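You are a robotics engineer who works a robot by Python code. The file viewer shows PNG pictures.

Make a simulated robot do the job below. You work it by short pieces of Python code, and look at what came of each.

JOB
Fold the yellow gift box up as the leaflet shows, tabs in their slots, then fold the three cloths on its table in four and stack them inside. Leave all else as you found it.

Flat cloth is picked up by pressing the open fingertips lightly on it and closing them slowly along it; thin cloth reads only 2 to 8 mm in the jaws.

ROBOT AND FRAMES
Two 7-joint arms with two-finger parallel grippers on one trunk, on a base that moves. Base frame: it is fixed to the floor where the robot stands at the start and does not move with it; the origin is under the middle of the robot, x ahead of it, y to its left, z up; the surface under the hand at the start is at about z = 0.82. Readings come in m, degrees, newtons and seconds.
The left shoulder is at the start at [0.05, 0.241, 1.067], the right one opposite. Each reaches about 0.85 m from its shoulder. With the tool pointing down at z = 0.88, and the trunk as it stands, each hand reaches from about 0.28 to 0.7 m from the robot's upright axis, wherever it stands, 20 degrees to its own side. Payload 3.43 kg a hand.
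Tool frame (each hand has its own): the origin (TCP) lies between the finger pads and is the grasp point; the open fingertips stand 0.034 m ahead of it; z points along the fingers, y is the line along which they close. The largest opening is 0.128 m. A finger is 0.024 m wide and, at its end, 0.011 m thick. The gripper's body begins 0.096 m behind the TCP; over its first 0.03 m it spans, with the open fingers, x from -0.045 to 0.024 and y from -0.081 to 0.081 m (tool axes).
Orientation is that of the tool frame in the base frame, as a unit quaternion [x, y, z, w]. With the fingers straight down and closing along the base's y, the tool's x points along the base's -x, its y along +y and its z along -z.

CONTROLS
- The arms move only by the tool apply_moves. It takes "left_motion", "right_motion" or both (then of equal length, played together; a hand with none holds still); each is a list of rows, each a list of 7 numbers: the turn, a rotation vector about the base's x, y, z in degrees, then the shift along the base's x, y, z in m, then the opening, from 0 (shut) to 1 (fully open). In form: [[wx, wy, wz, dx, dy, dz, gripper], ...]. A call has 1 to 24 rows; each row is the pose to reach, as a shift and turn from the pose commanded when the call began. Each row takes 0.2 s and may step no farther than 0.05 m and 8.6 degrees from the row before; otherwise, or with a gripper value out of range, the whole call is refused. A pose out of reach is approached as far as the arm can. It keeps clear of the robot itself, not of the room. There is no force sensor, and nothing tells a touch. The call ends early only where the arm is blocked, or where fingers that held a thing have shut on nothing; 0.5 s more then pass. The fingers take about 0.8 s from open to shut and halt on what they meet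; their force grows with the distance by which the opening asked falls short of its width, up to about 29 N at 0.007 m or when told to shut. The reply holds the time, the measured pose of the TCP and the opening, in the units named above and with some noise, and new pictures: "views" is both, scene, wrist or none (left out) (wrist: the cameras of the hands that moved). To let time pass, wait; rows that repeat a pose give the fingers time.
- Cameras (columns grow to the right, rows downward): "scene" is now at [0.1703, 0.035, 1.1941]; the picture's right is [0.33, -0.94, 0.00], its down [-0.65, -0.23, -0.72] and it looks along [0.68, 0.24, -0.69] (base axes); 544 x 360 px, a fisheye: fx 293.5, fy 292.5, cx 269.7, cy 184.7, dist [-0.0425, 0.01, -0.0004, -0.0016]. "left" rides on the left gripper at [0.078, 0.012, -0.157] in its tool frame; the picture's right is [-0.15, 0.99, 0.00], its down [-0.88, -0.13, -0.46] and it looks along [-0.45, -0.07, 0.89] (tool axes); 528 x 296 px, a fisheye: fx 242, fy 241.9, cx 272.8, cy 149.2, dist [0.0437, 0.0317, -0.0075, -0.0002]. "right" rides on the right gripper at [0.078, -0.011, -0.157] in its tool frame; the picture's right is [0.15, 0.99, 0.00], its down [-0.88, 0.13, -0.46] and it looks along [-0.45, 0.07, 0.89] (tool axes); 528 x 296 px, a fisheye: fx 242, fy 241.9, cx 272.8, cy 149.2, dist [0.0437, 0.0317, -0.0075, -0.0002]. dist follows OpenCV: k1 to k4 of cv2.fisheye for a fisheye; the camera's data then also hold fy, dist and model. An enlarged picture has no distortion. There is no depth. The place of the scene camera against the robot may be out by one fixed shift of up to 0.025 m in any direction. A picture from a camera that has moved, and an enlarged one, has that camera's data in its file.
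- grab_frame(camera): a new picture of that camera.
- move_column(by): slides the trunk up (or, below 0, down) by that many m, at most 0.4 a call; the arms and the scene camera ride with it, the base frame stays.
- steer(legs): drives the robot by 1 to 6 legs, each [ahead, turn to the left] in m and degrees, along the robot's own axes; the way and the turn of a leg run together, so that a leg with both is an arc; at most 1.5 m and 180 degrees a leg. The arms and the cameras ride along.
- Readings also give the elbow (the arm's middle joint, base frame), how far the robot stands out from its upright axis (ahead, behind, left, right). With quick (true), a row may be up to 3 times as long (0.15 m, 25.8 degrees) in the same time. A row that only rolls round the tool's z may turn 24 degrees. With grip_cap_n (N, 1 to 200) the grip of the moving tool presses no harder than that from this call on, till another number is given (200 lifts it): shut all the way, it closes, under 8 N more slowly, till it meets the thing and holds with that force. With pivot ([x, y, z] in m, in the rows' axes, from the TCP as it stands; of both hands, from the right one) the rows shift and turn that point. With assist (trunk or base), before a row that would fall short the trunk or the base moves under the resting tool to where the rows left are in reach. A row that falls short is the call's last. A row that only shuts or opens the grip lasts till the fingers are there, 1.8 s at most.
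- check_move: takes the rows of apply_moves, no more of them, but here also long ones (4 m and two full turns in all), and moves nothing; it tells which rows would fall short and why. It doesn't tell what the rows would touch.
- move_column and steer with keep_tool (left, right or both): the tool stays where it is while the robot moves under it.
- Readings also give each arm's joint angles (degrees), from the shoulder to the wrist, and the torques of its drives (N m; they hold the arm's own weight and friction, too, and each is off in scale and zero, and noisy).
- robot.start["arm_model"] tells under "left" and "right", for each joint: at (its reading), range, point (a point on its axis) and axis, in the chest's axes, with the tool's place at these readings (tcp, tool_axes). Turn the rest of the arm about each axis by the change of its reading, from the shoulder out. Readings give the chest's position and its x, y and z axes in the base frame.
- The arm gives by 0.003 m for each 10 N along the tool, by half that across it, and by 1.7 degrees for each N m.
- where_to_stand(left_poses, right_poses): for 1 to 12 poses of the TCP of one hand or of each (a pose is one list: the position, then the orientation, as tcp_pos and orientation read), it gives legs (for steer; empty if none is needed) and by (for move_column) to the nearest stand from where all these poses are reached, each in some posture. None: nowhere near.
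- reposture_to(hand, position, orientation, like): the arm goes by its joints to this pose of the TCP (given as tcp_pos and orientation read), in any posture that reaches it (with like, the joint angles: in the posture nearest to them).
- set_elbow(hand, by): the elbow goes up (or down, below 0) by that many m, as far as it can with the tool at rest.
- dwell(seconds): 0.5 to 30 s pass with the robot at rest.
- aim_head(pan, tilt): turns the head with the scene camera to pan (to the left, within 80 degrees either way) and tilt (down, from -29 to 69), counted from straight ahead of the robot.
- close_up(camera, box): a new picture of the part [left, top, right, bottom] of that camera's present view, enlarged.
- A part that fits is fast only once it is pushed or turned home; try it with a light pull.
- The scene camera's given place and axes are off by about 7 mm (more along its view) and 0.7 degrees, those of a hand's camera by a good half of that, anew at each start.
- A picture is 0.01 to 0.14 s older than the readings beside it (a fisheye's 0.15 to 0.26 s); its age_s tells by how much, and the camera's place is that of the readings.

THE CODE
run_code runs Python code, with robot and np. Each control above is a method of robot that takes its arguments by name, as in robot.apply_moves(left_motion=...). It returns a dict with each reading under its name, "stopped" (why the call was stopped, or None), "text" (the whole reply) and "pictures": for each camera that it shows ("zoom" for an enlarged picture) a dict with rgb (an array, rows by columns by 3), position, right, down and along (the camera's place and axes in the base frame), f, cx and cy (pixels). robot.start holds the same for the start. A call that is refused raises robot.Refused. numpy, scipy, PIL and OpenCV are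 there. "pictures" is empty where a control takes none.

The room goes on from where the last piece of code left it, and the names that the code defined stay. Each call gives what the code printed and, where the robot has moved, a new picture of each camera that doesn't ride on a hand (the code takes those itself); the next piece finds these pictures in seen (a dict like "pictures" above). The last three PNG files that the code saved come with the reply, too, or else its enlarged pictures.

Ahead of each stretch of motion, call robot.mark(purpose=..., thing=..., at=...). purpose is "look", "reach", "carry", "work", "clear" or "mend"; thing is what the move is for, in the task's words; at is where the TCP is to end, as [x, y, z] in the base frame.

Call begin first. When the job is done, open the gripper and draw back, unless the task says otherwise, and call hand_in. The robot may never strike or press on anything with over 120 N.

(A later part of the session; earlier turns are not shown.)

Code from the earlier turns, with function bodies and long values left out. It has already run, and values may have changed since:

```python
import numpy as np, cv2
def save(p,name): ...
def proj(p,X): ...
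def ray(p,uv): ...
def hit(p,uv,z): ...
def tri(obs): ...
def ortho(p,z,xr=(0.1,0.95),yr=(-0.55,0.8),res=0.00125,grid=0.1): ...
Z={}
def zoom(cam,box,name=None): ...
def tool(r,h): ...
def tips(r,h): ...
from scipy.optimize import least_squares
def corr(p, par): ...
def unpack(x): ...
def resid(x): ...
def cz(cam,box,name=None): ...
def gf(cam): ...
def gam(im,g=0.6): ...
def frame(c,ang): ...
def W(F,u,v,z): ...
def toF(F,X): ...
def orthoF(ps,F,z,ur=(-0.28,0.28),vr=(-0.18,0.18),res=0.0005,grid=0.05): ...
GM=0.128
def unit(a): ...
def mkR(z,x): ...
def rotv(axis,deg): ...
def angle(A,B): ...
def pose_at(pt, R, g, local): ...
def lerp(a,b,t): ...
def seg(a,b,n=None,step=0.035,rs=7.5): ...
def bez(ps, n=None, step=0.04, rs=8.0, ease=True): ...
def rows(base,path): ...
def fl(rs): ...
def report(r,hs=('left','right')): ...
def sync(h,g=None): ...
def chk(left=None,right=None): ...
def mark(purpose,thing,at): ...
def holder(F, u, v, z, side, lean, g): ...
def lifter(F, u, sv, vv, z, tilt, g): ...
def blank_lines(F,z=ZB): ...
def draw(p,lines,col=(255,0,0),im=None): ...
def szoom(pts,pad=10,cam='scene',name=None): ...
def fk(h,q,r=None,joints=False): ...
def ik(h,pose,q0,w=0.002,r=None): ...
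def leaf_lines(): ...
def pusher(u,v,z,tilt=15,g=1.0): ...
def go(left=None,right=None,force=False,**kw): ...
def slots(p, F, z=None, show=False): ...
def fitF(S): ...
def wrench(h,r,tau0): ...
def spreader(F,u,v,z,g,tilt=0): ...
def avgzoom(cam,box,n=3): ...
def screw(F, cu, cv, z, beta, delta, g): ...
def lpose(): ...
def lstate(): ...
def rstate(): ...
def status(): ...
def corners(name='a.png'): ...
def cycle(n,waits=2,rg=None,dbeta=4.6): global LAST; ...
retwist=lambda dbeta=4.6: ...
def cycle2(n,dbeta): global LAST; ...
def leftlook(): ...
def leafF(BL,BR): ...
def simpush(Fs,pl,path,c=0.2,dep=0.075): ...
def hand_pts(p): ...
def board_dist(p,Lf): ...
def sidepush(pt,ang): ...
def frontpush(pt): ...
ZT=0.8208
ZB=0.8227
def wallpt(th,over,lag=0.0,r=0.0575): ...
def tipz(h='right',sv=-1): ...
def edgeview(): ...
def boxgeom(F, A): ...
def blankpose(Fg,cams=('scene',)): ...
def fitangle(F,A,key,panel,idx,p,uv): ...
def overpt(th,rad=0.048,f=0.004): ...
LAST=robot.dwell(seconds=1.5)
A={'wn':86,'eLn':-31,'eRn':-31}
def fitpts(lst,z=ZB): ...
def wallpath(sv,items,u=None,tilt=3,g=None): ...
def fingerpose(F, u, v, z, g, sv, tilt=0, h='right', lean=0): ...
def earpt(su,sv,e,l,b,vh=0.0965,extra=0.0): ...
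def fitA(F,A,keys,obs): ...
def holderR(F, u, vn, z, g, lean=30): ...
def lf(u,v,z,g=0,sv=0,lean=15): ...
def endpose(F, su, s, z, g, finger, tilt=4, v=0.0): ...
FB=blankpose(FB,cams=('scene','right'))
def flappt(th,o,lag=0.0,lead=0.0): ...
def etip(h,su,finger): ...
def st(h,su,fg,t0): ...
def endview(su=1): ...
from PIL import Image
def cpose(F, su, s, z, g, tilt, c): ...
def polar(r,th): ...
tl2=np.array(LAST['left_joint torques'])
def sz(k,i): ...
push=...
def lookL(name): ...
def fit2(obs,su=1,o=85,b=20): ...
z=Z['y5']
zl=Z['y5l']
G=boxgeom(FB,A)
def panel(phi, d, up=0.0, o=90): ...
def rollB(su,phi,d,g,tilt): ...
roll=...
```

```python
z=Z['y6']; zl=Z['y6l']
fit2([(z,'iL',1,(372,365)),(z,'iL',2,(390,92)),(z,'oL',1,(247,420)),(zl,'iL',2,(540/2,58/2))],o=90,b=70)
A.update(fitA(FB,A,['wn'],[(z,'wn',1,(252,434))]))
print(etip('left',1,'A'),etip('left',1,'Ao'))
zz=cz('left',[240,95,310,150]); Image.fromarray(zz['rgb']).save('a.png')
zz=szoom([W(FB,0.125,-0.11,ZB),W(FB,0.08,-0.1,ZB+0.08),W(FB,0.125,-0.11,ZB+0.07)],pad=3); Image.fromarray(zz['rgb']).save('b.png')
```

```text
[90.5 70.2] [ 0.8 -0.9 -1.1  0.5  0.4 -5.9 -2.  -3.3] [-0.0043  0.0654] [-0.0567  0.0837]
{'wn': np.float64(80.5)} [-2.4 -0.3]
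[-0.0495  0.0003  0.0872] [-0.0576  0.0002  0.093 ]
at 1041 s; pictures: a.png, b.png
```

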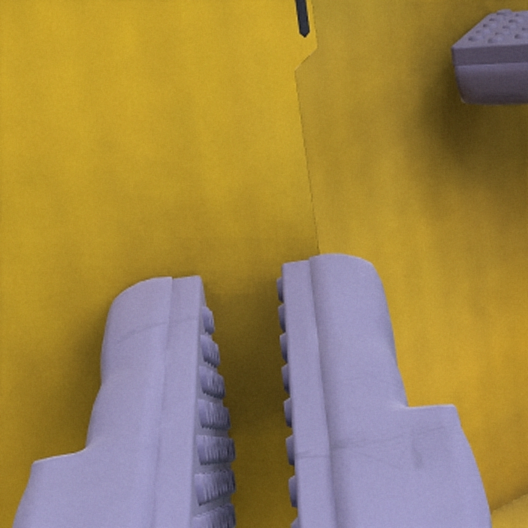

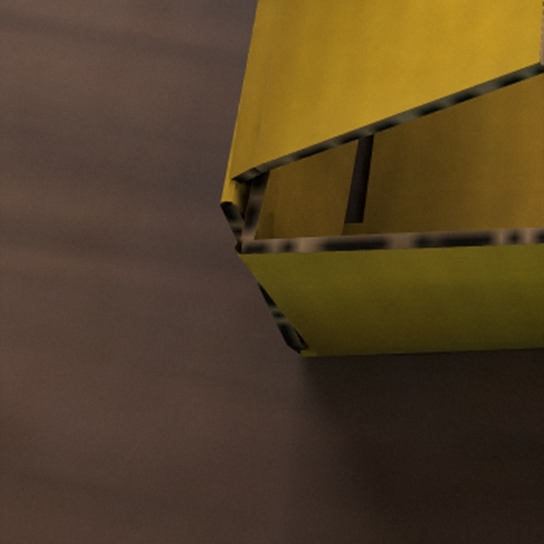

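```python
def rollA(su,phi,d,g,tilt,dz=0.0,o=90):
    x=phi-(180-tilt)     # >0: the side toward the strip touches first
    up=0.007*np.sin(np.radians(-x)) if x<0 else ((g+0.007)*np.sin(np.radians(x)) if tilt>0 and g<0.01 else 0)
    s,z=panel(phi,d,up,o); return endpose(FB,su,s,ZT+z+dz,g,'A',tilt)
ho=[rollA(1,166,d,g,tl) for d,g,tl in((0.043,0.001,33),(0.042,0.0,27),(0.0415,0.0,20),(0.041,0.0,13),(0.041,0.0,6),(0.041,0.004,1))]
ho+=[rollA(1,ph,0.041,g,0) for ph,g in((166,0.012),(167,0.021),(168,0.030),(170,0.039),(172,0.047),(175,0.052))]
for p in ho: print(toF(FB,p[0]).round(4),round(p[2]*GM,4))
mark('work','left end wall of the gift box',ho[-1][0])
go(left=ho,quiet=True); st('left',1,'A',tl2); print(etip('left',1,'B')); report(LAST)
lookL('y7')
```

```text
[0.0916 0.     0.9284] 0.001
[ 0.0889 -0.      0.9292] 0.0
[0.0853 0.     0.9299] 0.0
[ 0.0817 -0.      0.9304] 0.0
[0.0778 0.     0.9319] 0.0
[ 0.077  -0.      0.9326] 0.004
[ 0.0804 -0.      0.9328] 0.012
[0.0846 0.     0.932 ] 0.021
[0.0889 0.     0.9311] 0.03
[0.0929 0.     0.9294] 0.039
[ 0.0964 -0.      0.9277] 0.047
[0.0984 0.     0.9251] 0.052
[-0.0456  0.0006  0.071 ] Fout -2.4 Fz -0.1 errz 0.5 gap 0.0527
[0.0071 0.0006 0.0706]
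left tcp [0.3843 0.2522 0.9256] err mm [0.7 0.4 0.5] deg 0.62 gap 0.0527 q [96.1, 29.0, -80.8, 97.4, -82.6, 100.9, 73.0]
right tcp [0.4923 0.1348 0.8572] err mm [ 2.7  0.8 13.3] deg 1.32 gap 0.0932 q [98.7, 31.2, -104.3, 85.0, -58.0, 59.9, -48.6]
at 1044 s; pictures: scene, a.png, b.png
```

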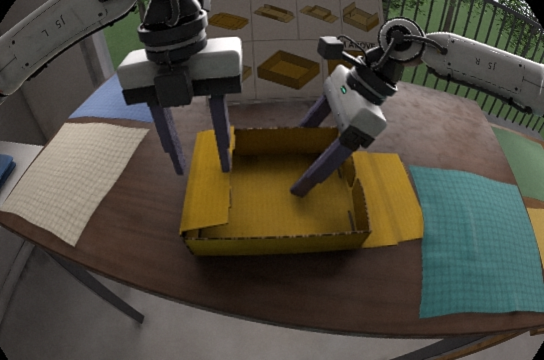

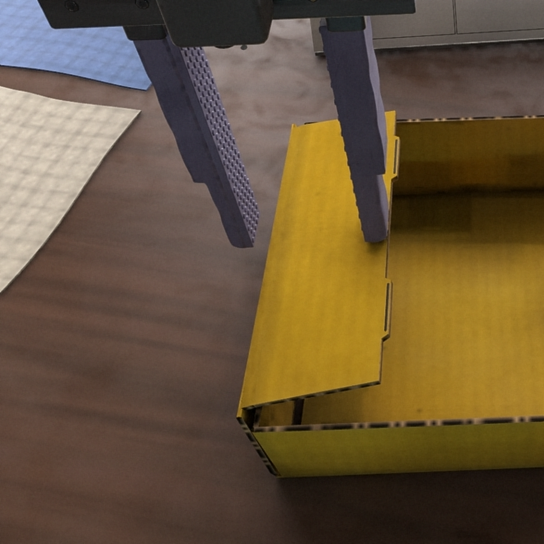

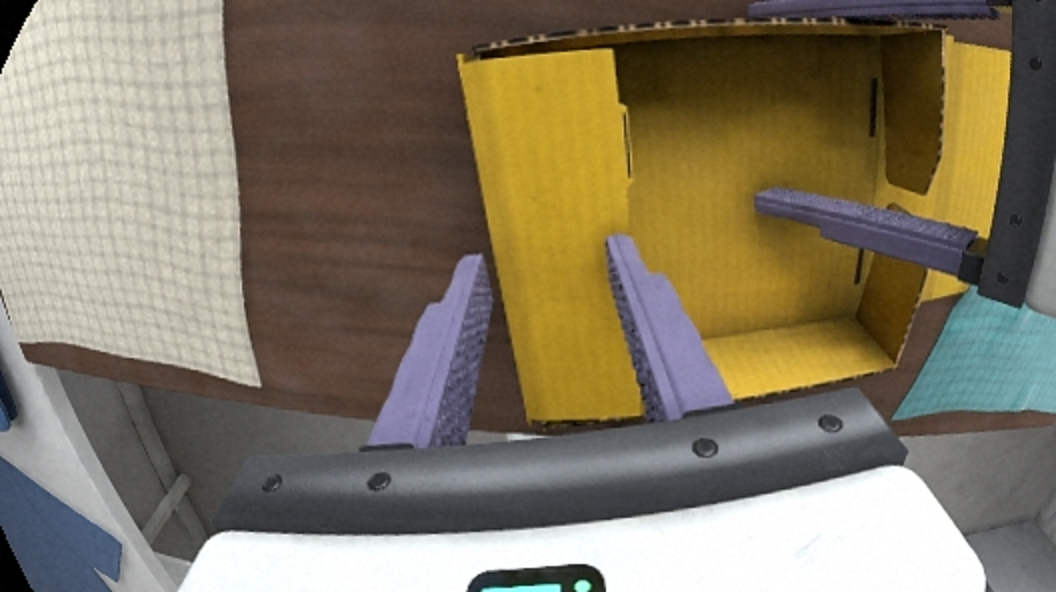

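```python
z=Z['y7']; zl=Z['y7l']
fit2([(z,'iL',1,(380,383)),(z,'iL',2,(395,111)),(z,'oL',1,(238,418)),(z,'oL',2,(292,126)),(zl,'iL',2,(612/2,49/2)),(zl,'oL',2,(458/2,56/2))],o=88,b=85)
A.update(fitA(FB,A,['wn'],[(z,'wn',1,(254,430))]))
for uv in ((458/2,56/2),(528/2,420/2)): print(toF(FB,hit(zl,uv,0.881)).round(4))
```

```text
[87.5 88.2] [-2.  -0.2 -2.5  1.8  2.  -4.   0.4 -5.1  0.  -3.5  1.3 -3.9] [-0.0018  0.0649] [-0.0571  0.069 ]
{'wn': np.float64(82.2)} [-4.1 -0.5]
[0.1216 0.095  0.881 ]
[ 0.1234 -0.0941  0.881 ]
at 1044 s; pictures: none, as the robot has not moved
```

```python
def rollAB(su,phi,d,sB,dz=0.0):
    s,z=panel(phi,d); return endpose(FB,su,s,ZT+z+dz,sB-s,'A',0)
dn=[rollAB(1,ph,d,sB,-0.001) for ph,d,sB in((181,0.0425,0.008),(189,0.043,0.008),(197,0.043,0.007),(205,0.043,0.0045),(214,0.043,0.003),(223,0.0425,0.002),(232,0.042,0.0015),(240,0.042,0.0015))]
for p in dn: print(toF(FB,p[0]).round(4),round(p[2]*GM,4))
mark('work','left end wall of the gift box',dn[-1][0])
go(left=dn,quiet=True,grip_cap_n=18); st('left',1,'A',tl2); print(etip('left',1,'B')); report(LAST)
lookL('y8')
```

```text
[ 0.0979 -0.      0.919 ] 0.0552
[ 0.0977 -0.      0.9126] 0.0556
[ 0.0976 -0.      0.9064] 0.0537
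[ 0.0973 -0.      0.9004] 0.0495
[0.098  0.     0.8939] 0.0451
[0.0996 0.     0.8884] 0.0399
[ 0.1018 -0.      0.8837] 0.0345
[ 0.1041 -0.      0.8798] 0.0299
[-0.0283  0.0005  0.0272] Fout -0.7 Fz 3.5 errz 2.1 gap 0.0304
[0.0021 0.0005 0.027 ]
left tcp [0.3816 0.2577 0.8819] err mm [0.2 0.8 2.1] deg 0.47 gap 0.0304 q [91.8, 30.9, -83.3, 100.2, -86.8, 96.9, 72.9]
right tcp [0.4922 0.1348 0.8572] err mm [ 2.6  0.8 13.3] deg 1.32 gap 0.0932 q [98.7, 31.2, -104.3, 85.1, -58.1, 59.9, -48.6]
at 1046 s; pictures: scene, a.png, b.png
```

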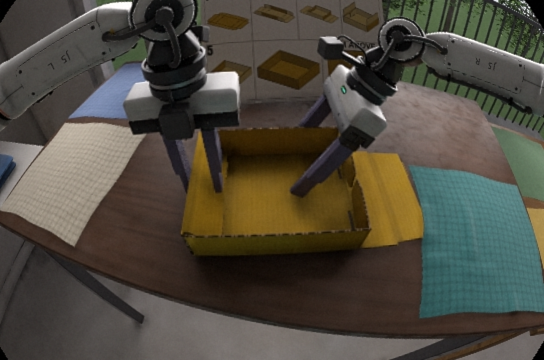

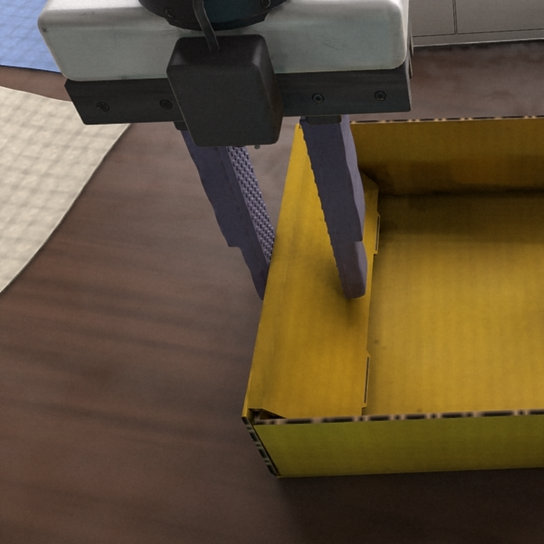

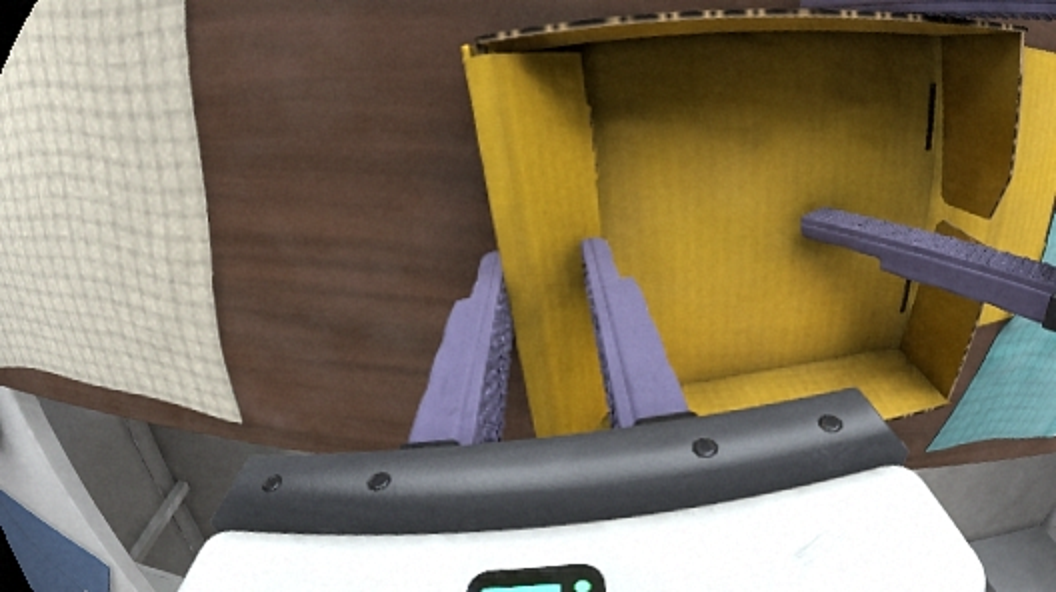

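```python
dn=[rollAB(1,ph,d,sB,-0.0015) for ph,d,sB in((248,0.042,0.0013),(255,0.042,0.001),(262,0.042,0.001),(267,0.042,0.001))]
pin=endpose(FB,1,-0.0033,ZT+0.016,0.0,'C',0)
dn+=[pin,pin,pin]
mark('work','left end wall of the gift box',dn[-1][0])
r=go(left=dn,quiet=True); print(r['text']); st('left',1,'A',tl2); print(etip('left',1,'B')); report(LAST)
lookL('y9')
```

```text
t: 1047.5
left_tcp_pos: [0.3799, 0.2617, 0.8783]
left_orientation: [0.979, 0.203, 0.004, 0.013]
left_finger_gap: 0.0209
left_joint angles: [91.1, 32.7, -83.1, 101.3, -87.1, 95.7, 72.0]
left_joint torques: [7.82, 4.09, -0.2, -0.61, -0.94, 2.96, -0.04]
left_elbow: [0.166, 0.479, 1.075]
right_tcp_pos: [0.4921, 0.1347, 0.8572]
right_orientation: [0.533, 0.804, 0.137, -0.226]
right_finger_gap: 0.0932
right_joint angles: [98.6, 31.2, -104.3, 85.0, -58.1, 59.7, -48.6]
right_joint torques: [3.85, -2.0, -1.69, 2.68, -1.0, 1.41, -0.29]
right_elbow: [0.436, -0.25, 1.104]
left joints allow a turn about the tool's z of: [240.0, -100.0]
trunk travel left (down, up): [-0.239, 0.162]
robot x, y, heading: [0.0, -0.0048, 20.1]
stands out: [0.58, 0.28, 0.45, 0.46]
chest position: [-0.0011, -0.0015, 1.0672]
chest axes: [[0.9384, 0.3457, 0.0021], [-0.3457, 0.9384, 0.0013], [-0.0015, -0.0019, 1.0]]
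head pan, tilt: [0.0, 50.1]
[-0.0198  0.0006  0.0238] Fout -12.0 Fz 10.3 errz 7.5 gap 0.0209
[0.001  0.0007 0.0232]
left tcp [0.3799 0.2617 0.8783] err mm [ 2.6 -4.5  7.5] deg 1.57 gap 0.0209 q [91.1, 32.7, -83.1, 101.3, -87.1, 95.7, 72.0]
right tcp [0.4921 0.1347 0.8572] err mm [ 2.5  0.7 13.3] deg 1.36 gap 0.0932 q [98.6, 31.2, -104.3, 85.0, -58.1, 59.7, -48.6]
at 1048 s; pictures: scene, a.png, b.png
```

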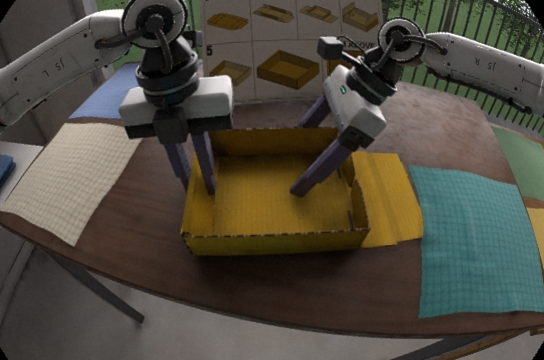

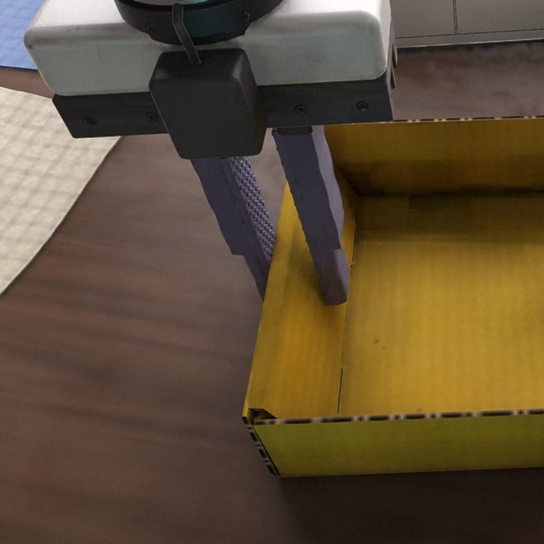

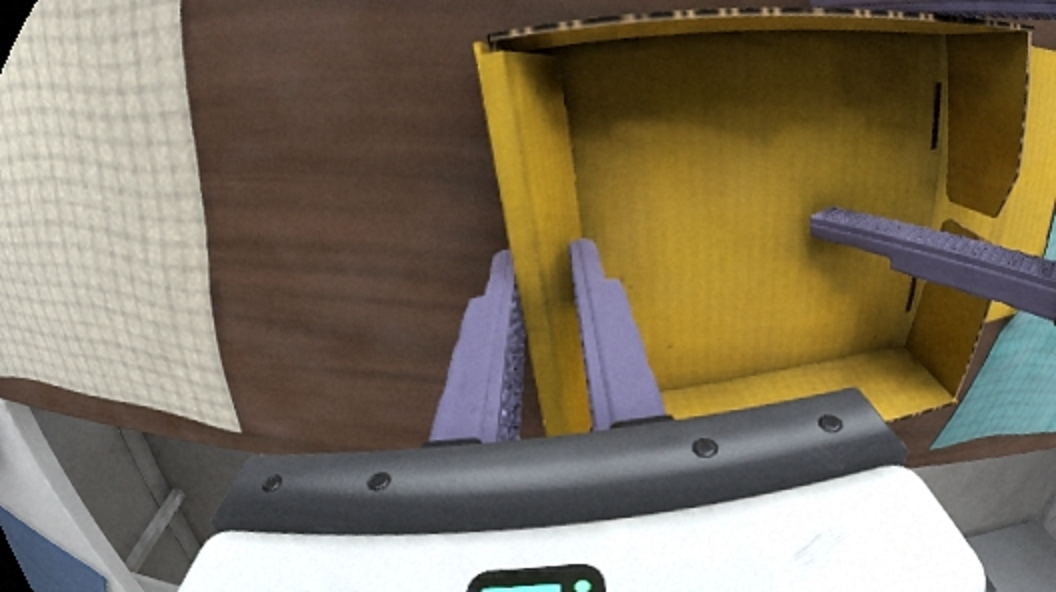

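```python
zz=szoom([W(FB,0.125,-0.105,ZB+0.04),W(FB,0.09,-0.085,ZB+0.07),W(FB,0.125,-0.085,ZB+0.07)],pad=6,name='y10'); Image.fromarray(zz['rgb']).save('a.png')
zz=szoom([W(FB,0.11,-0.07,ZB),W(FB,0.08,-0.07,ZB),W(FB,0.10,0.08,ZB)],pad=3,name='y11'); Image.fromarray(zz['rgb']).save('b.png')
zz=cz('left',[230,5,320,95],'y12'); Image.fromarray(zz['rgb']).save('c.png')
```

```text
at 1048 s; pictures: a.png, b.png, c.png
```

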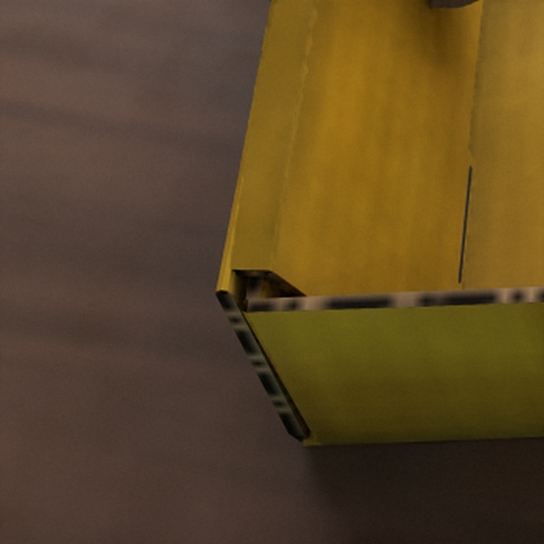

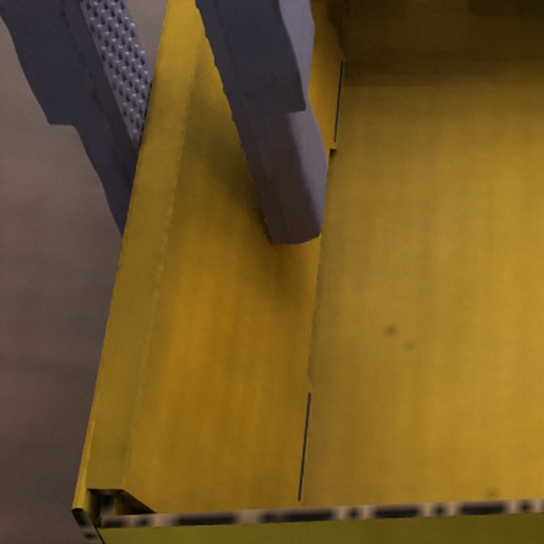

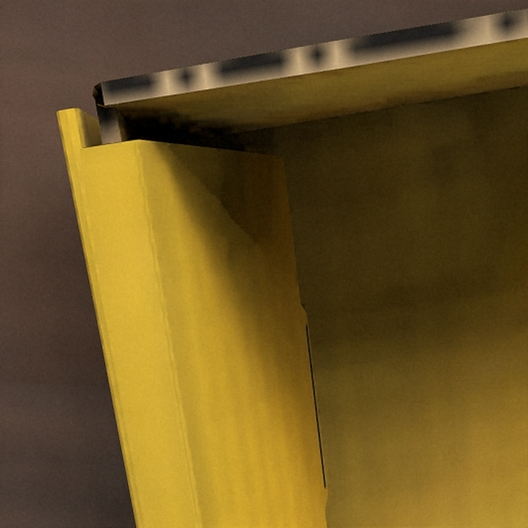

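```python
X,res=tri([(Z['y12'],(305,312)),(Z['y11'],(345,55))]); print(toF(FB,X).round(4),np.round(res,4))
X,res=tri([(Z['y12'],(326,490)),(Z['y11'],(335,151))]); print(toF(FB,X).round(4),np.round(res,4))
for p,uv in((Z['y11'],(310,394)),(Z['y11'],(301,499)),(Z['y12'],(284,156))): print(toF(FB,hit(p,uv,0.825)).round(4))
for uv in((85,148),(140,141),(58,111)): print(toF(FB,hit(Z['y12'],uv,0.882)).round(4))
A.update(oL=90,sL=90,iL=73,wn=88)
G=boxgeom(FB,A); print(sz('iL',0),sz('iL',1))
Image.fromarray(draw(Z['y12'],[G[k] for k in ('oL','sL','iL','wf','slot11')])).save('a.png')
Image.fromarray(draw(Z['y11'],[G[k] for k in ('oL','sL','iL','wn','slot1-1')])).save('b.png')
```

```text
[0.0893 0.0652 0.8246] [0.0009 0.0009]
[0.0897 0.0346 0.8223] [0.0004 0.0004]
[ 0.0895 -0.0394  0.825 ]
[ 0.0894 -0.0662  0.825 ]
[0.0904 0.0885 0.825 ]
[0.1165 0.0914 0.882 ]
[0.11   0.0911 0.882 ]
[0.1187 0.0955 0.882 ]
[-0.0065  0.0601] [-0.0227  0.007 ]
at 1048 s; pictures: a.png, b.png
```

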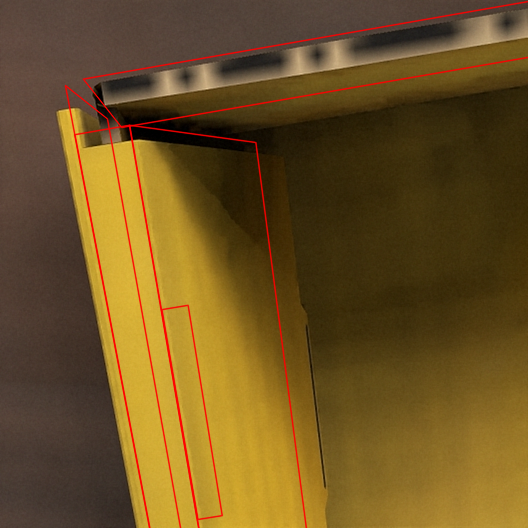

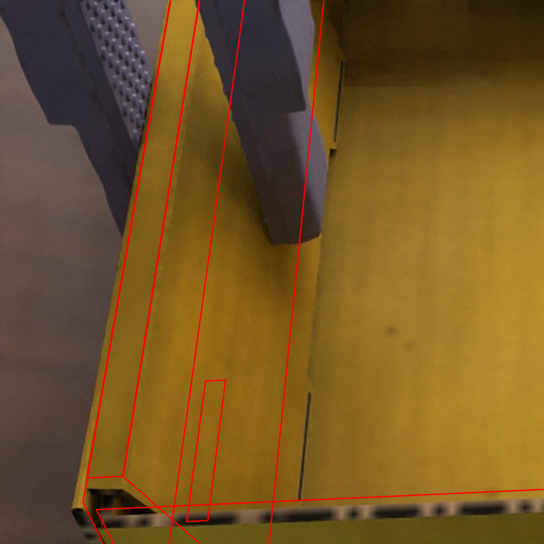

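```python
p1=endpose(FB,1,-0.005,ZT+0.0225,0.0,'C',0); p2=endpose(FB,1,-0.004,ZT+0.0255,0.0,'C',0)
mark('work','left end wall of the gift box',p2[0])
r=go(left=[p1,p2,p2,p2],quiet=True,grip_cap_n=200); print([l for l in r['text'].split('\n') if 'click' in l.lower() or 'hear' in l.lower()], [k for k in r.keys()]); st('left',1,'A',tl2); print(etip('left',1,'B')); report(LAST)
lookL('y13')
```

```text
[] ['stopped', 'text', 't', 'left_tcp_pos', 'left_orientation', 'left_finger_gap', 'left_joint angles', 'left_joint torques', 'left_elbow', 'right_tcp_pos', 'right_orientation', 'right_finger_gap', 'right_joint angles', 'right_joint torques', 'right_elbow', "left joints allow a turn about the tool's z of", 'trunk travel left (down, up)', 'robot x, y, heading', 'stands out', 'chest position', 'chest axes', 'head pan, tilt', 'pictures']
[-0.0164 -0.0002  0.0239] Fout -7.5 Fz -5.1 errz -1.8 gap 0.02
[ 0.0036 -0.0001  0.0235]
left tcp [0.3782 0.264  0.8785] err mm [ 0.6 -1.6 -1.8] deg 1.27 gap 0.02 q [91.2, 32.8, -83.0, 101.4, -86.9, 96.1, 72.1]
right tcp [0.4906 0.1358 0.8571] err mm [ 1.   1.8 13.2] deg 1.54 gap 0.0934 q [98.7, 31.3, -104.3, 85.3, -58.0, 59.7, -48.3]
at 1048 s; pictures: scene, a.png, b.png
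```

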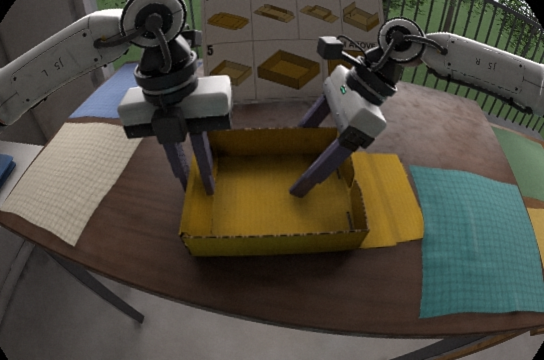

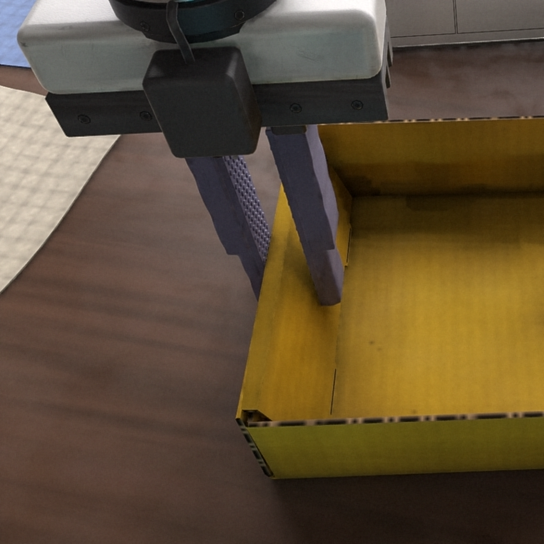

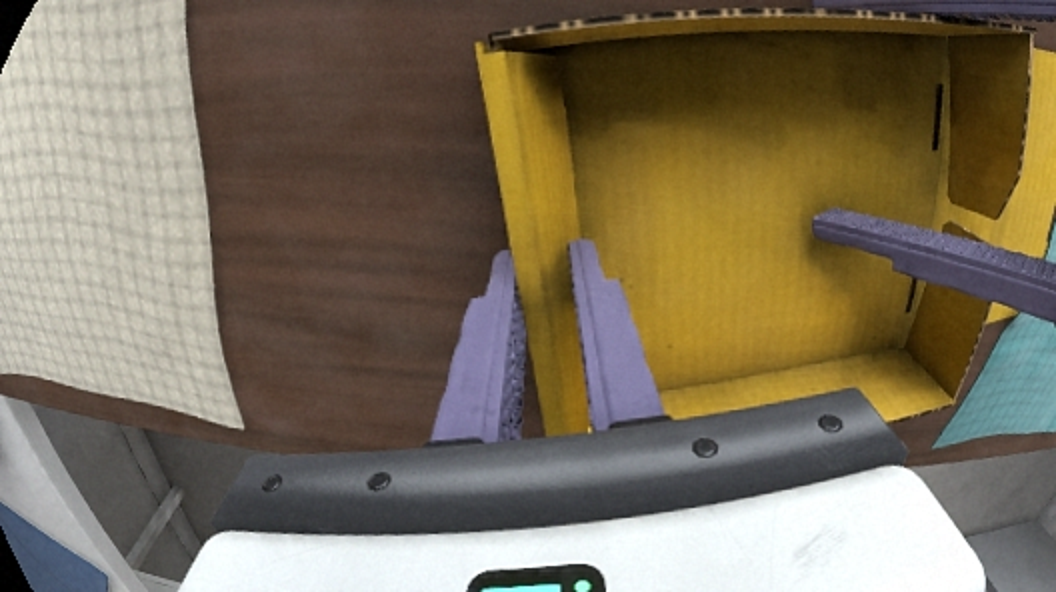

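```python
c0=(etip('left',1,'A')+etip('left',1,'B'))/2; print(c0)
tt=[endpose(FB,1,c0[0]+ds,ZT+c0[2]+dz,0.0,'C',tl) for ds,dz,tl in((0.001,0.001,2),(0.0015,0.0015,4),(0.002,0.002,6),(0.002,0.002,8),(0.002,0.002,8))]
mark('work','left end wall of the gift box',tt[-1][0])
r=go(left=tt,quiet=True); print(r['text'][:200]); st('left',1,'A',tl2); print(etip('left',1,'B')); report(LAST)
lookL('y14')
```

```text
[-0.0064  -0.00015  0.0237 ]
t: 1049.9
left_tcp_pos: [0.3754, 0.2705, 0.879]
left_orientation: [0.976, 0.203, 0.014, 0.073]
left_finger_gap: 0.0143
left_joint angles: [88.6, 38.8, -80.1, 104.2, -85.6, 91.2, 69.0]
left_joint torqu
[-0.0107 -0.0001  0.0256] Fout -2.7 Fz -3.5 errz -1.2 gap 0.0143
[ 0.0034 -0.0001  0.0235]
left tcp [0.3754 0.2705 0.879 ] err mm [-0.4  1.  -1.2] deg 0.56 gap 0.0143 q [88.6, 38.8, -80.1, 104.2, -85.6, 91.2, 69.0]
right tcp [0.4906 0.1358 0.8571] err mm [ 1.   1.8 13.2] deg 1.54 gap 0.0934 q [98.6, 31.3, -104.3, 85.3, -58.0, 59.6, -48.3]
at 1050 s; pictures: scene, a.png, b.png
```

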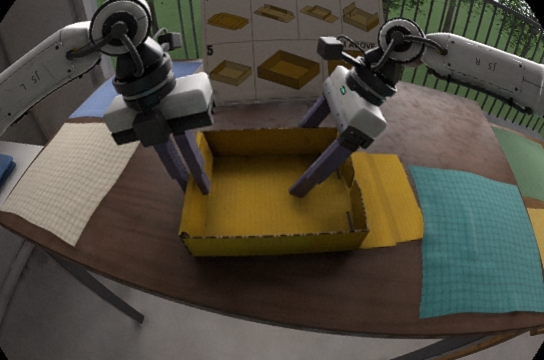

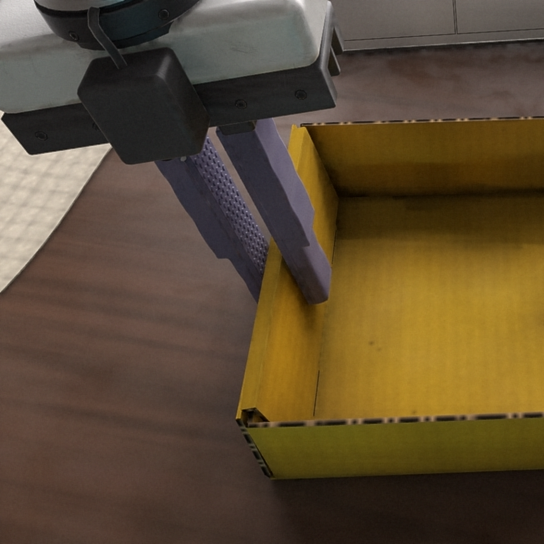

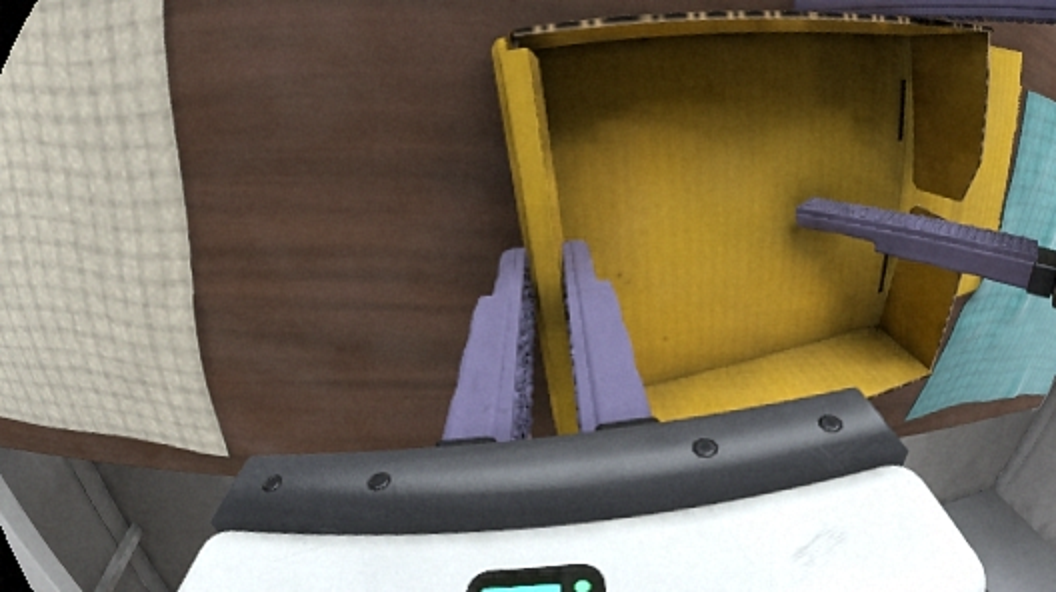

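```python
E=lambda s,z,g,tl: endpose(FB,1,s,ZT+z,g,'C',tl)
t1=[E(-0.0037,0.0247,0.021,8),E(-0.0037,0.0235,0.021,5),E(-0.004,0.017,0.022,1),E(-0.004,0.011,0.022,-2),E(-0.004,0.011,0.0,-2)]
t2=[E(-0.003,0.0115,0.0,0),E(-0.002,0.012,0.0,2),E(-0.0015,0.012,0.0,4),E(-0.0015,0.012,0.0,4)]
mark('work','left end wall of the gift box',t2[-1][0])
r=go(left=t1,quiet=True); print(r['text'][:150]); st('left',1,'A',tl2); print(etip('left',1,'B'))
if LAST['left_finger_gap']>0.009:
    r=go(left=t2,quiet=True); print(r['text'][:150]); st('left',1,'A',tl2); print(etip('left',1,'B'))
report(LAST)
lookL('y15')
```

```text
t: 1052.0
left_tcp_pos: [0.3769, 0.2679, 0.8667]
left_orientation: [0.979, 0.204, -0.002, -0.009]
left_finger_gap: 0.009
left_joint angles: [90.5, 31.
[-0.0055  0.0003  0.0118] Fout 1.4 Fz -0.7 errz 0.9 gap 0.009
[0.0035 0.0003 0.012 ]
left tcp [0.3769 0.2679 0.8667] err mm [-1.1  3.4  0.9] deg 0.95 gap 0.009 q [90.5, 31.9, -84.3, 101.0, -88.7, 96.8, 72.5]
right tcp [0.4905 0.1356 0.8571] err mm [ 0.9  1.6 13.2] deg 1.5 gap 0.0934 q [98.7, 31.3, -104.3, 85.3, -58.0, 59.8, -48.4]
at 1052 s; pictures: scene, a.png, b.png
```

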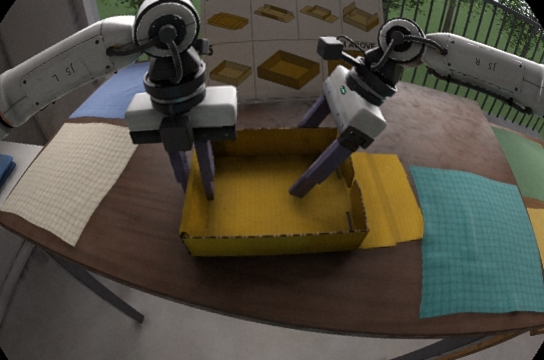

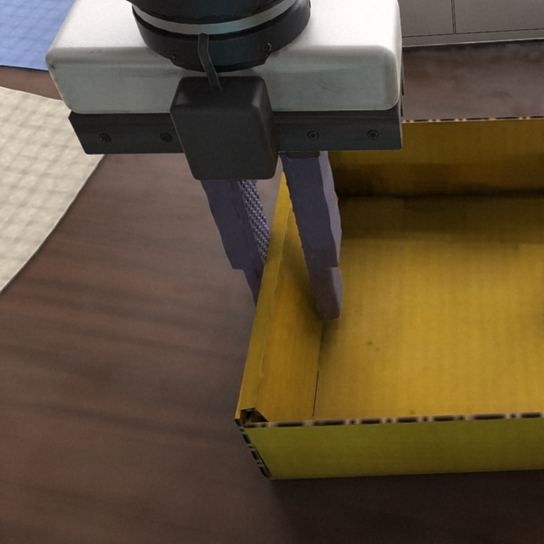

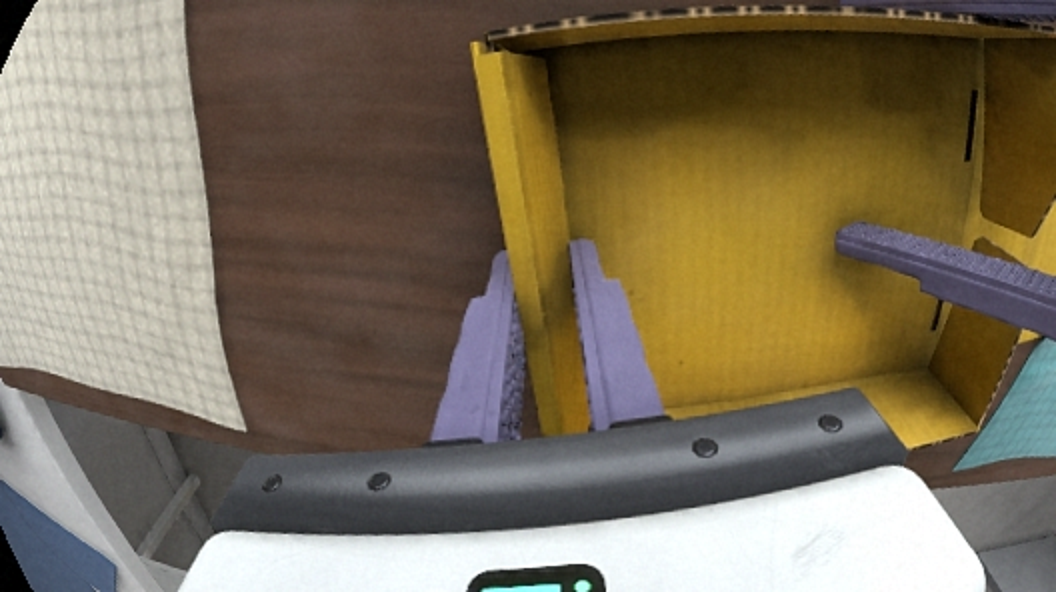

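```python
import time; time.sleep(1.0)
r=robot.grab_frame(camera='left'); print(r['text'][:600]); print(r.keys())
zz=szoom([W(FB,0.125,-0.105,ZB+0.04),W(FB,0.09,-0.035,ZB),W(FB,0.125,-0.085,ZB+0.07)],pad=6,name='y10'); Image.fromarray(zz['rgb']).save('a.png')
zz=cz('left',[230,5,320,95],'y12'); Image.fromarray(zz['rgb']).save('c.png')
Image.fromarray(gf('left')['rgb']).resize((1056,592)).save('b.png')
```

```text
taken
dict_keys(['stopped', 'text', 'taken', 'pictures'])
at 1052 s; pictures: a.png, c.png, b.png
```

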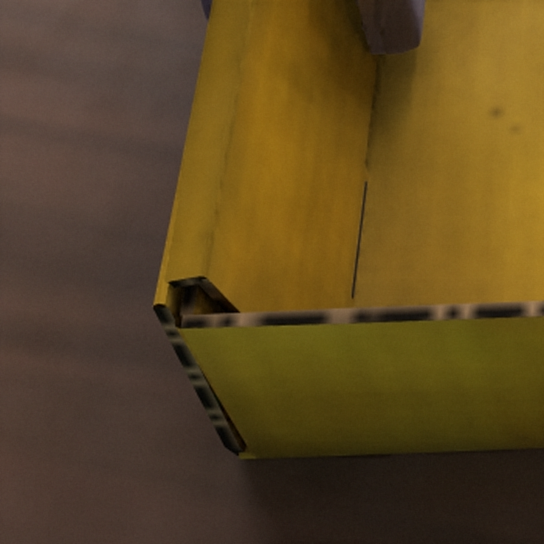

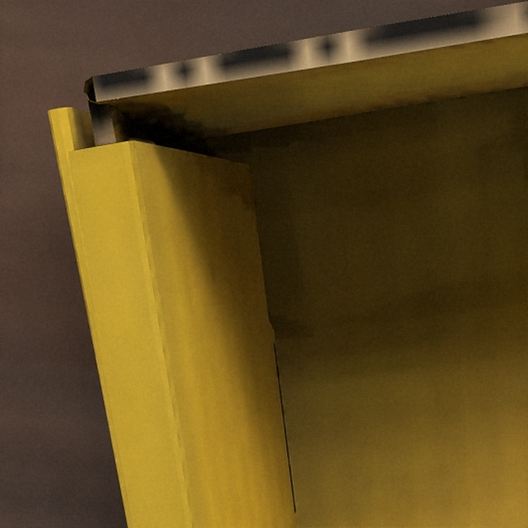

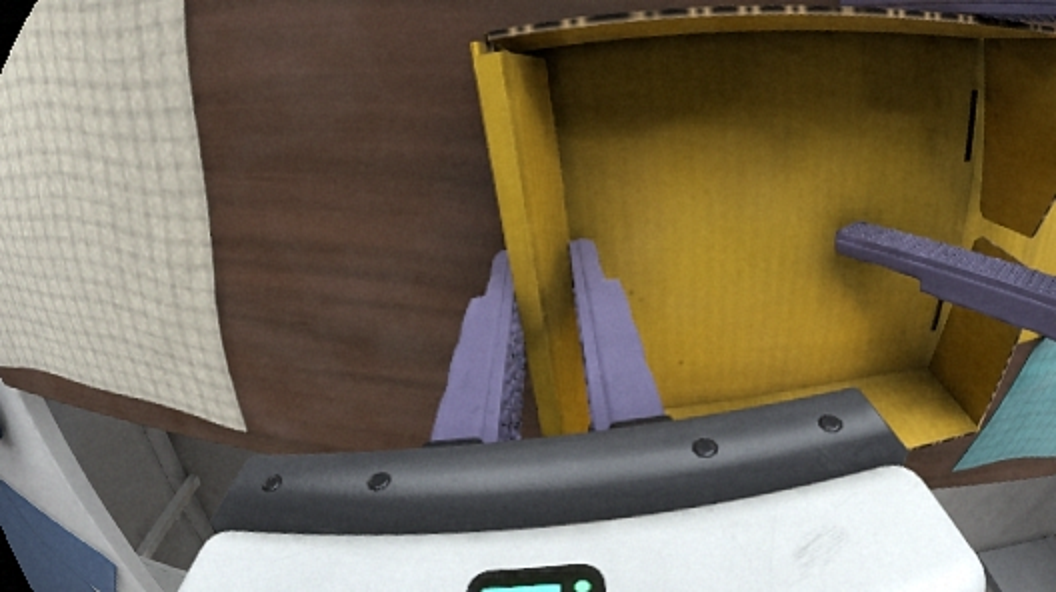

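```python
LAST=r=robot.dwell(seconds=0.6); print(r['text'][:150]); st('left',1,'A',tl2)
zz=szoom([W(FB,0.125,-0.105,ZB+0.04),W(FB,0.09,-0.035,ZB),W(FB,0.125,-0.085,ZB+0.07)],pad=6,name='y10'); Image.fromarray(zz['rgb']).save('a.png')
zz=cz('left',[230,5,320,95],'y12'); Image.fromarray(zz['rgb']).save('c.png')
Image.fromarray(gf('left')['rgb']).resize((1056,592)).save('b.png')
```

```text
t: 1052.6
left_tcp_pos: [0.3769, 0.2679, 0.8667]
left_orientation: [0.979, 0.204, -0.002, -0.008]
left_finger_gap: 0.0085
left_joint angles: [90.4, 32
[-0.0053  0.0003  0.0118] Fout 2.1 Fz -0.5 errz 0.9 gap 0.0085
at 1053 s; pictures: scene, a.png, c.png, b.png
```

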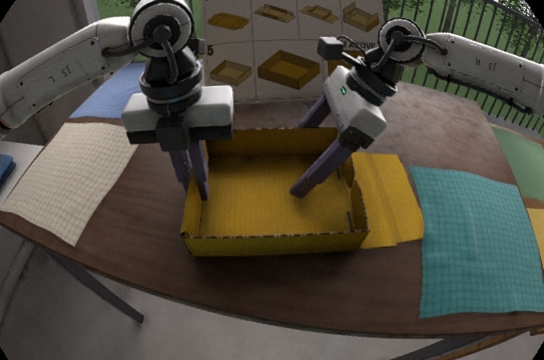

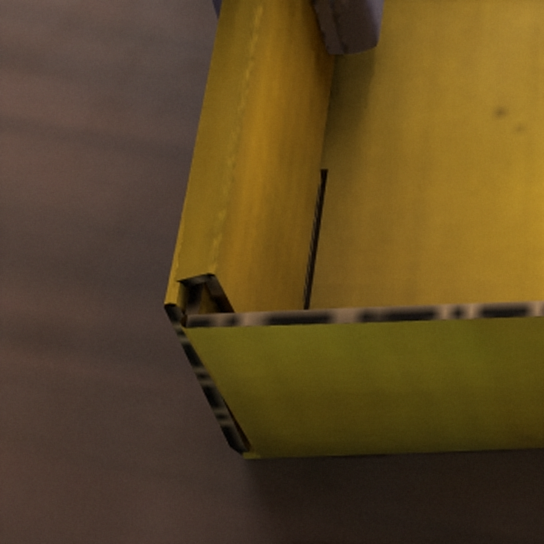

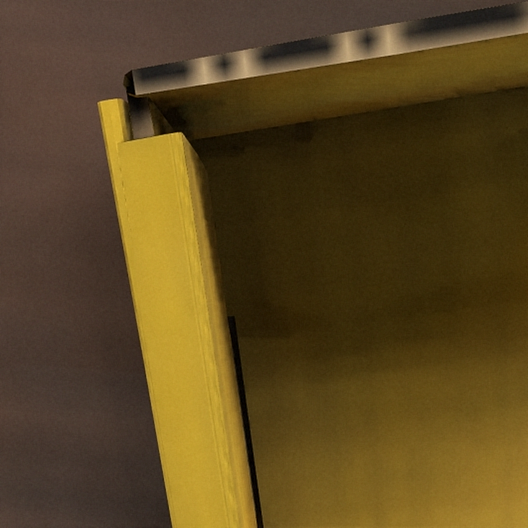

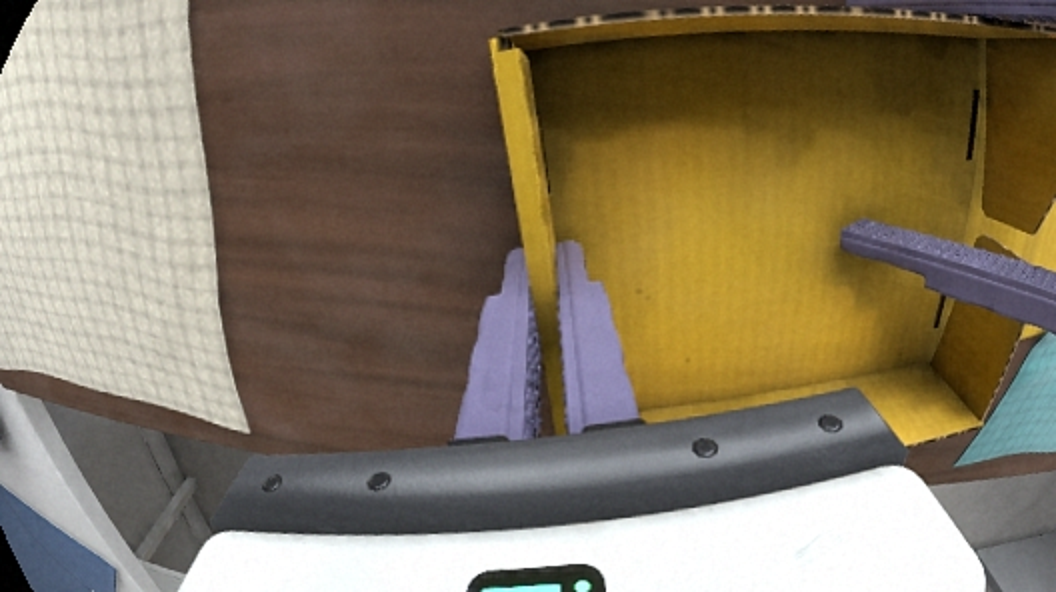

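```python
t1=[E(-0.001,0.0118,0.012,-0.5),E(-0.001,0.0118,0.019,0)]; t1+=[t1[-1]]*2
mark('work','left end wall of the gift box',t1[-1][0])
r=go(left=t1,quiet=True); st('left',1,'A',tl2); print(etip('left',1,'B')); print([k for k in r.keys()][-4:])
def look3():
    zz=szoom([W(FB,0.125,-0.105,ZB+0.04),W(FB,0.09,-0.035,ZB),W(FB,0.125,-0.085,ZB+0.07)],pad=6,name='y10'); Image.fromarray(zz['rgb']).save('a.png')
    zz=szoom([W(FB,0.125,0.1,ZB+0.06),W(FB,0.10,0.03,ZB),W(FB,0.125,0.03,ZB+0.06)],pad=10,cam='left',name='y12'); Image.fromarray(zz['rgb']).save('c.png')
    Image.fromarray(gf('left')['rgb']).resize((1056,592)).save('b.png')
look3()
```

```text
[-0.0104  0.0005  0.0117] Fout -2.1 Fz -1.5 errz -0.1 gap 0.0189
[0.0085 0.0005 0.0117]
['chest position', 'chest axes', 'head pan, tilt', 'pictures']
at 1054 s; pictures: scene, a.png, c.png, b.png
```

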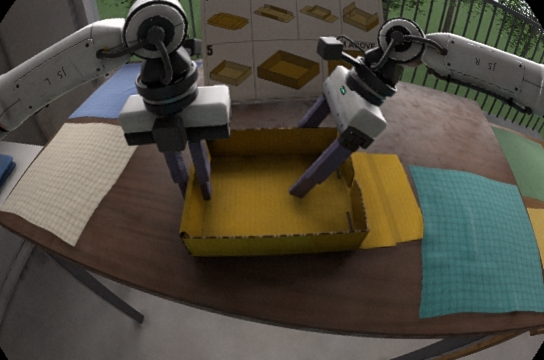

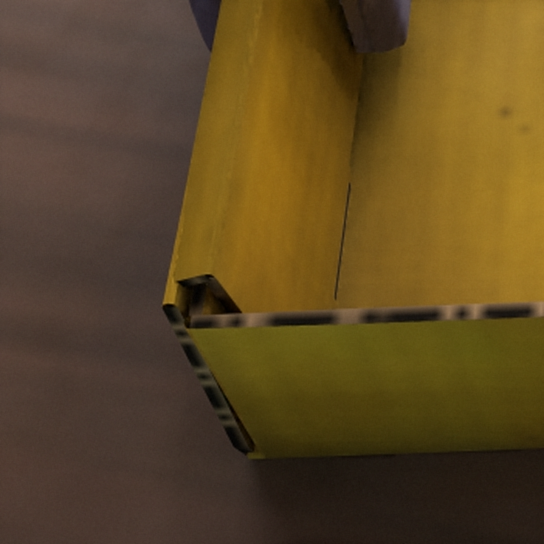

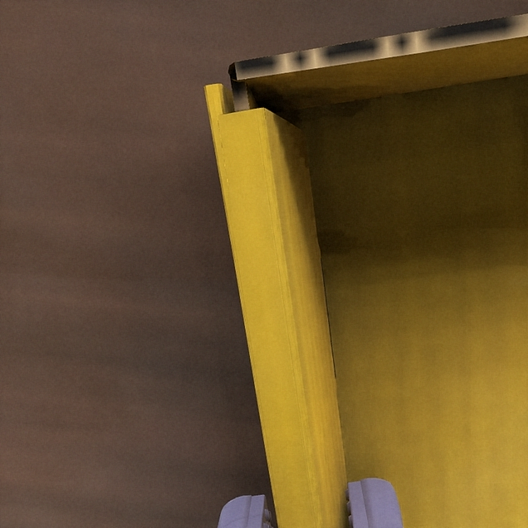

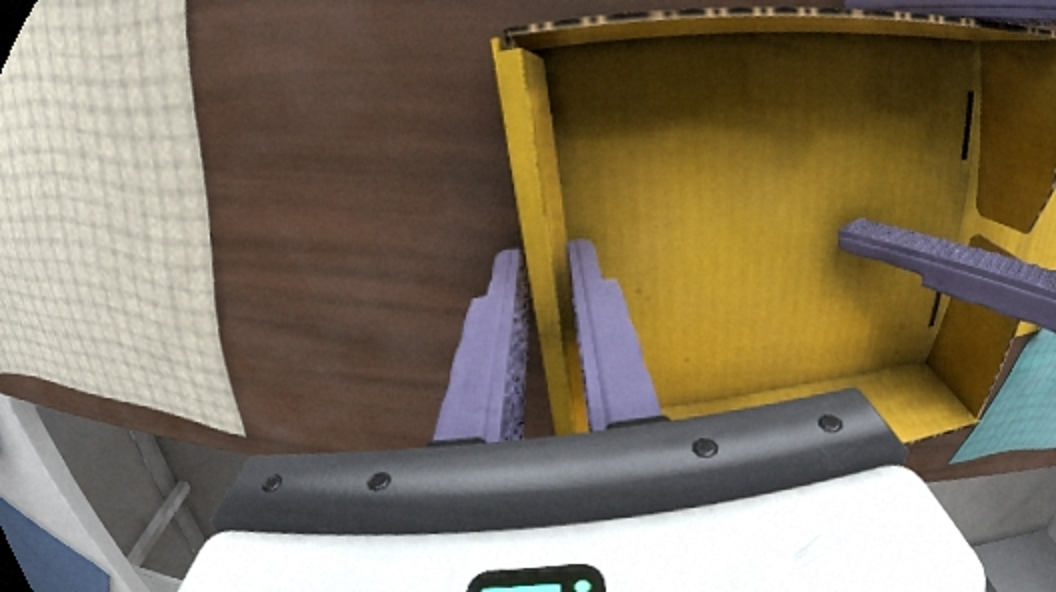

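```python
def shear(su,sA,z,t,pre):
    a=np.radians(t); g=0.0085*np.cos(a)+0.05*np.sin(max(0,a-np.radians(2)))
    p=endpose(FB,su,sA,ZT+z-pre,g,'A',-t); p[2]=0.0; return p
pin=E(-0.001,0.0118,0.0,0)
mark('work','tabs of the left end wall',pin[0])
r=go(left=[pin,pin,pin],quiet=True); st('left',1,'A',tl2)
if LAST['left_finger_gap']<0.0095:
    sh=[shear(1,-0.0053,0.0118,t,pre) for t,pre in((2,0.003),(5,0.005),(8,0.007),(11,0.008),(13,0.008),(13,0.008),(13,0.008))]
    r=go(left=sh,quiet=True); st('left',1,'A',tl2); print(etip('left',1,'B'))
report(LAST); look3()
```

```text
[-0.0046  0.0004  0.012 ] Fout -2.6 Fz -1.3 errz 0.2 gap 0.0085
[-0.0044  0.0007  0.0099] Fout -1.4 Fz 9.8 errz 5.9 gap 0.0161
[0.0115 0.0008 0.0128]
left tcp [0.3777 0.2672 0.8656] err mm [0.  1.9 5.9] deg 2.68 gap 0.0161 q [95.6, 25.3, -91.9, 96.9, -87.4, 100.0, 74.5]
right tcp [0.4901 0.1358 0.8571] err mm [ 0.5  1.8 13.2] deg 1.48 gap 0.0934 q [98.5, 31.2, -104.3, 85.2, -58.0, 59.6, -48.4]
at 1056 s; pictures: scene, a.png, c.png, b.png
```

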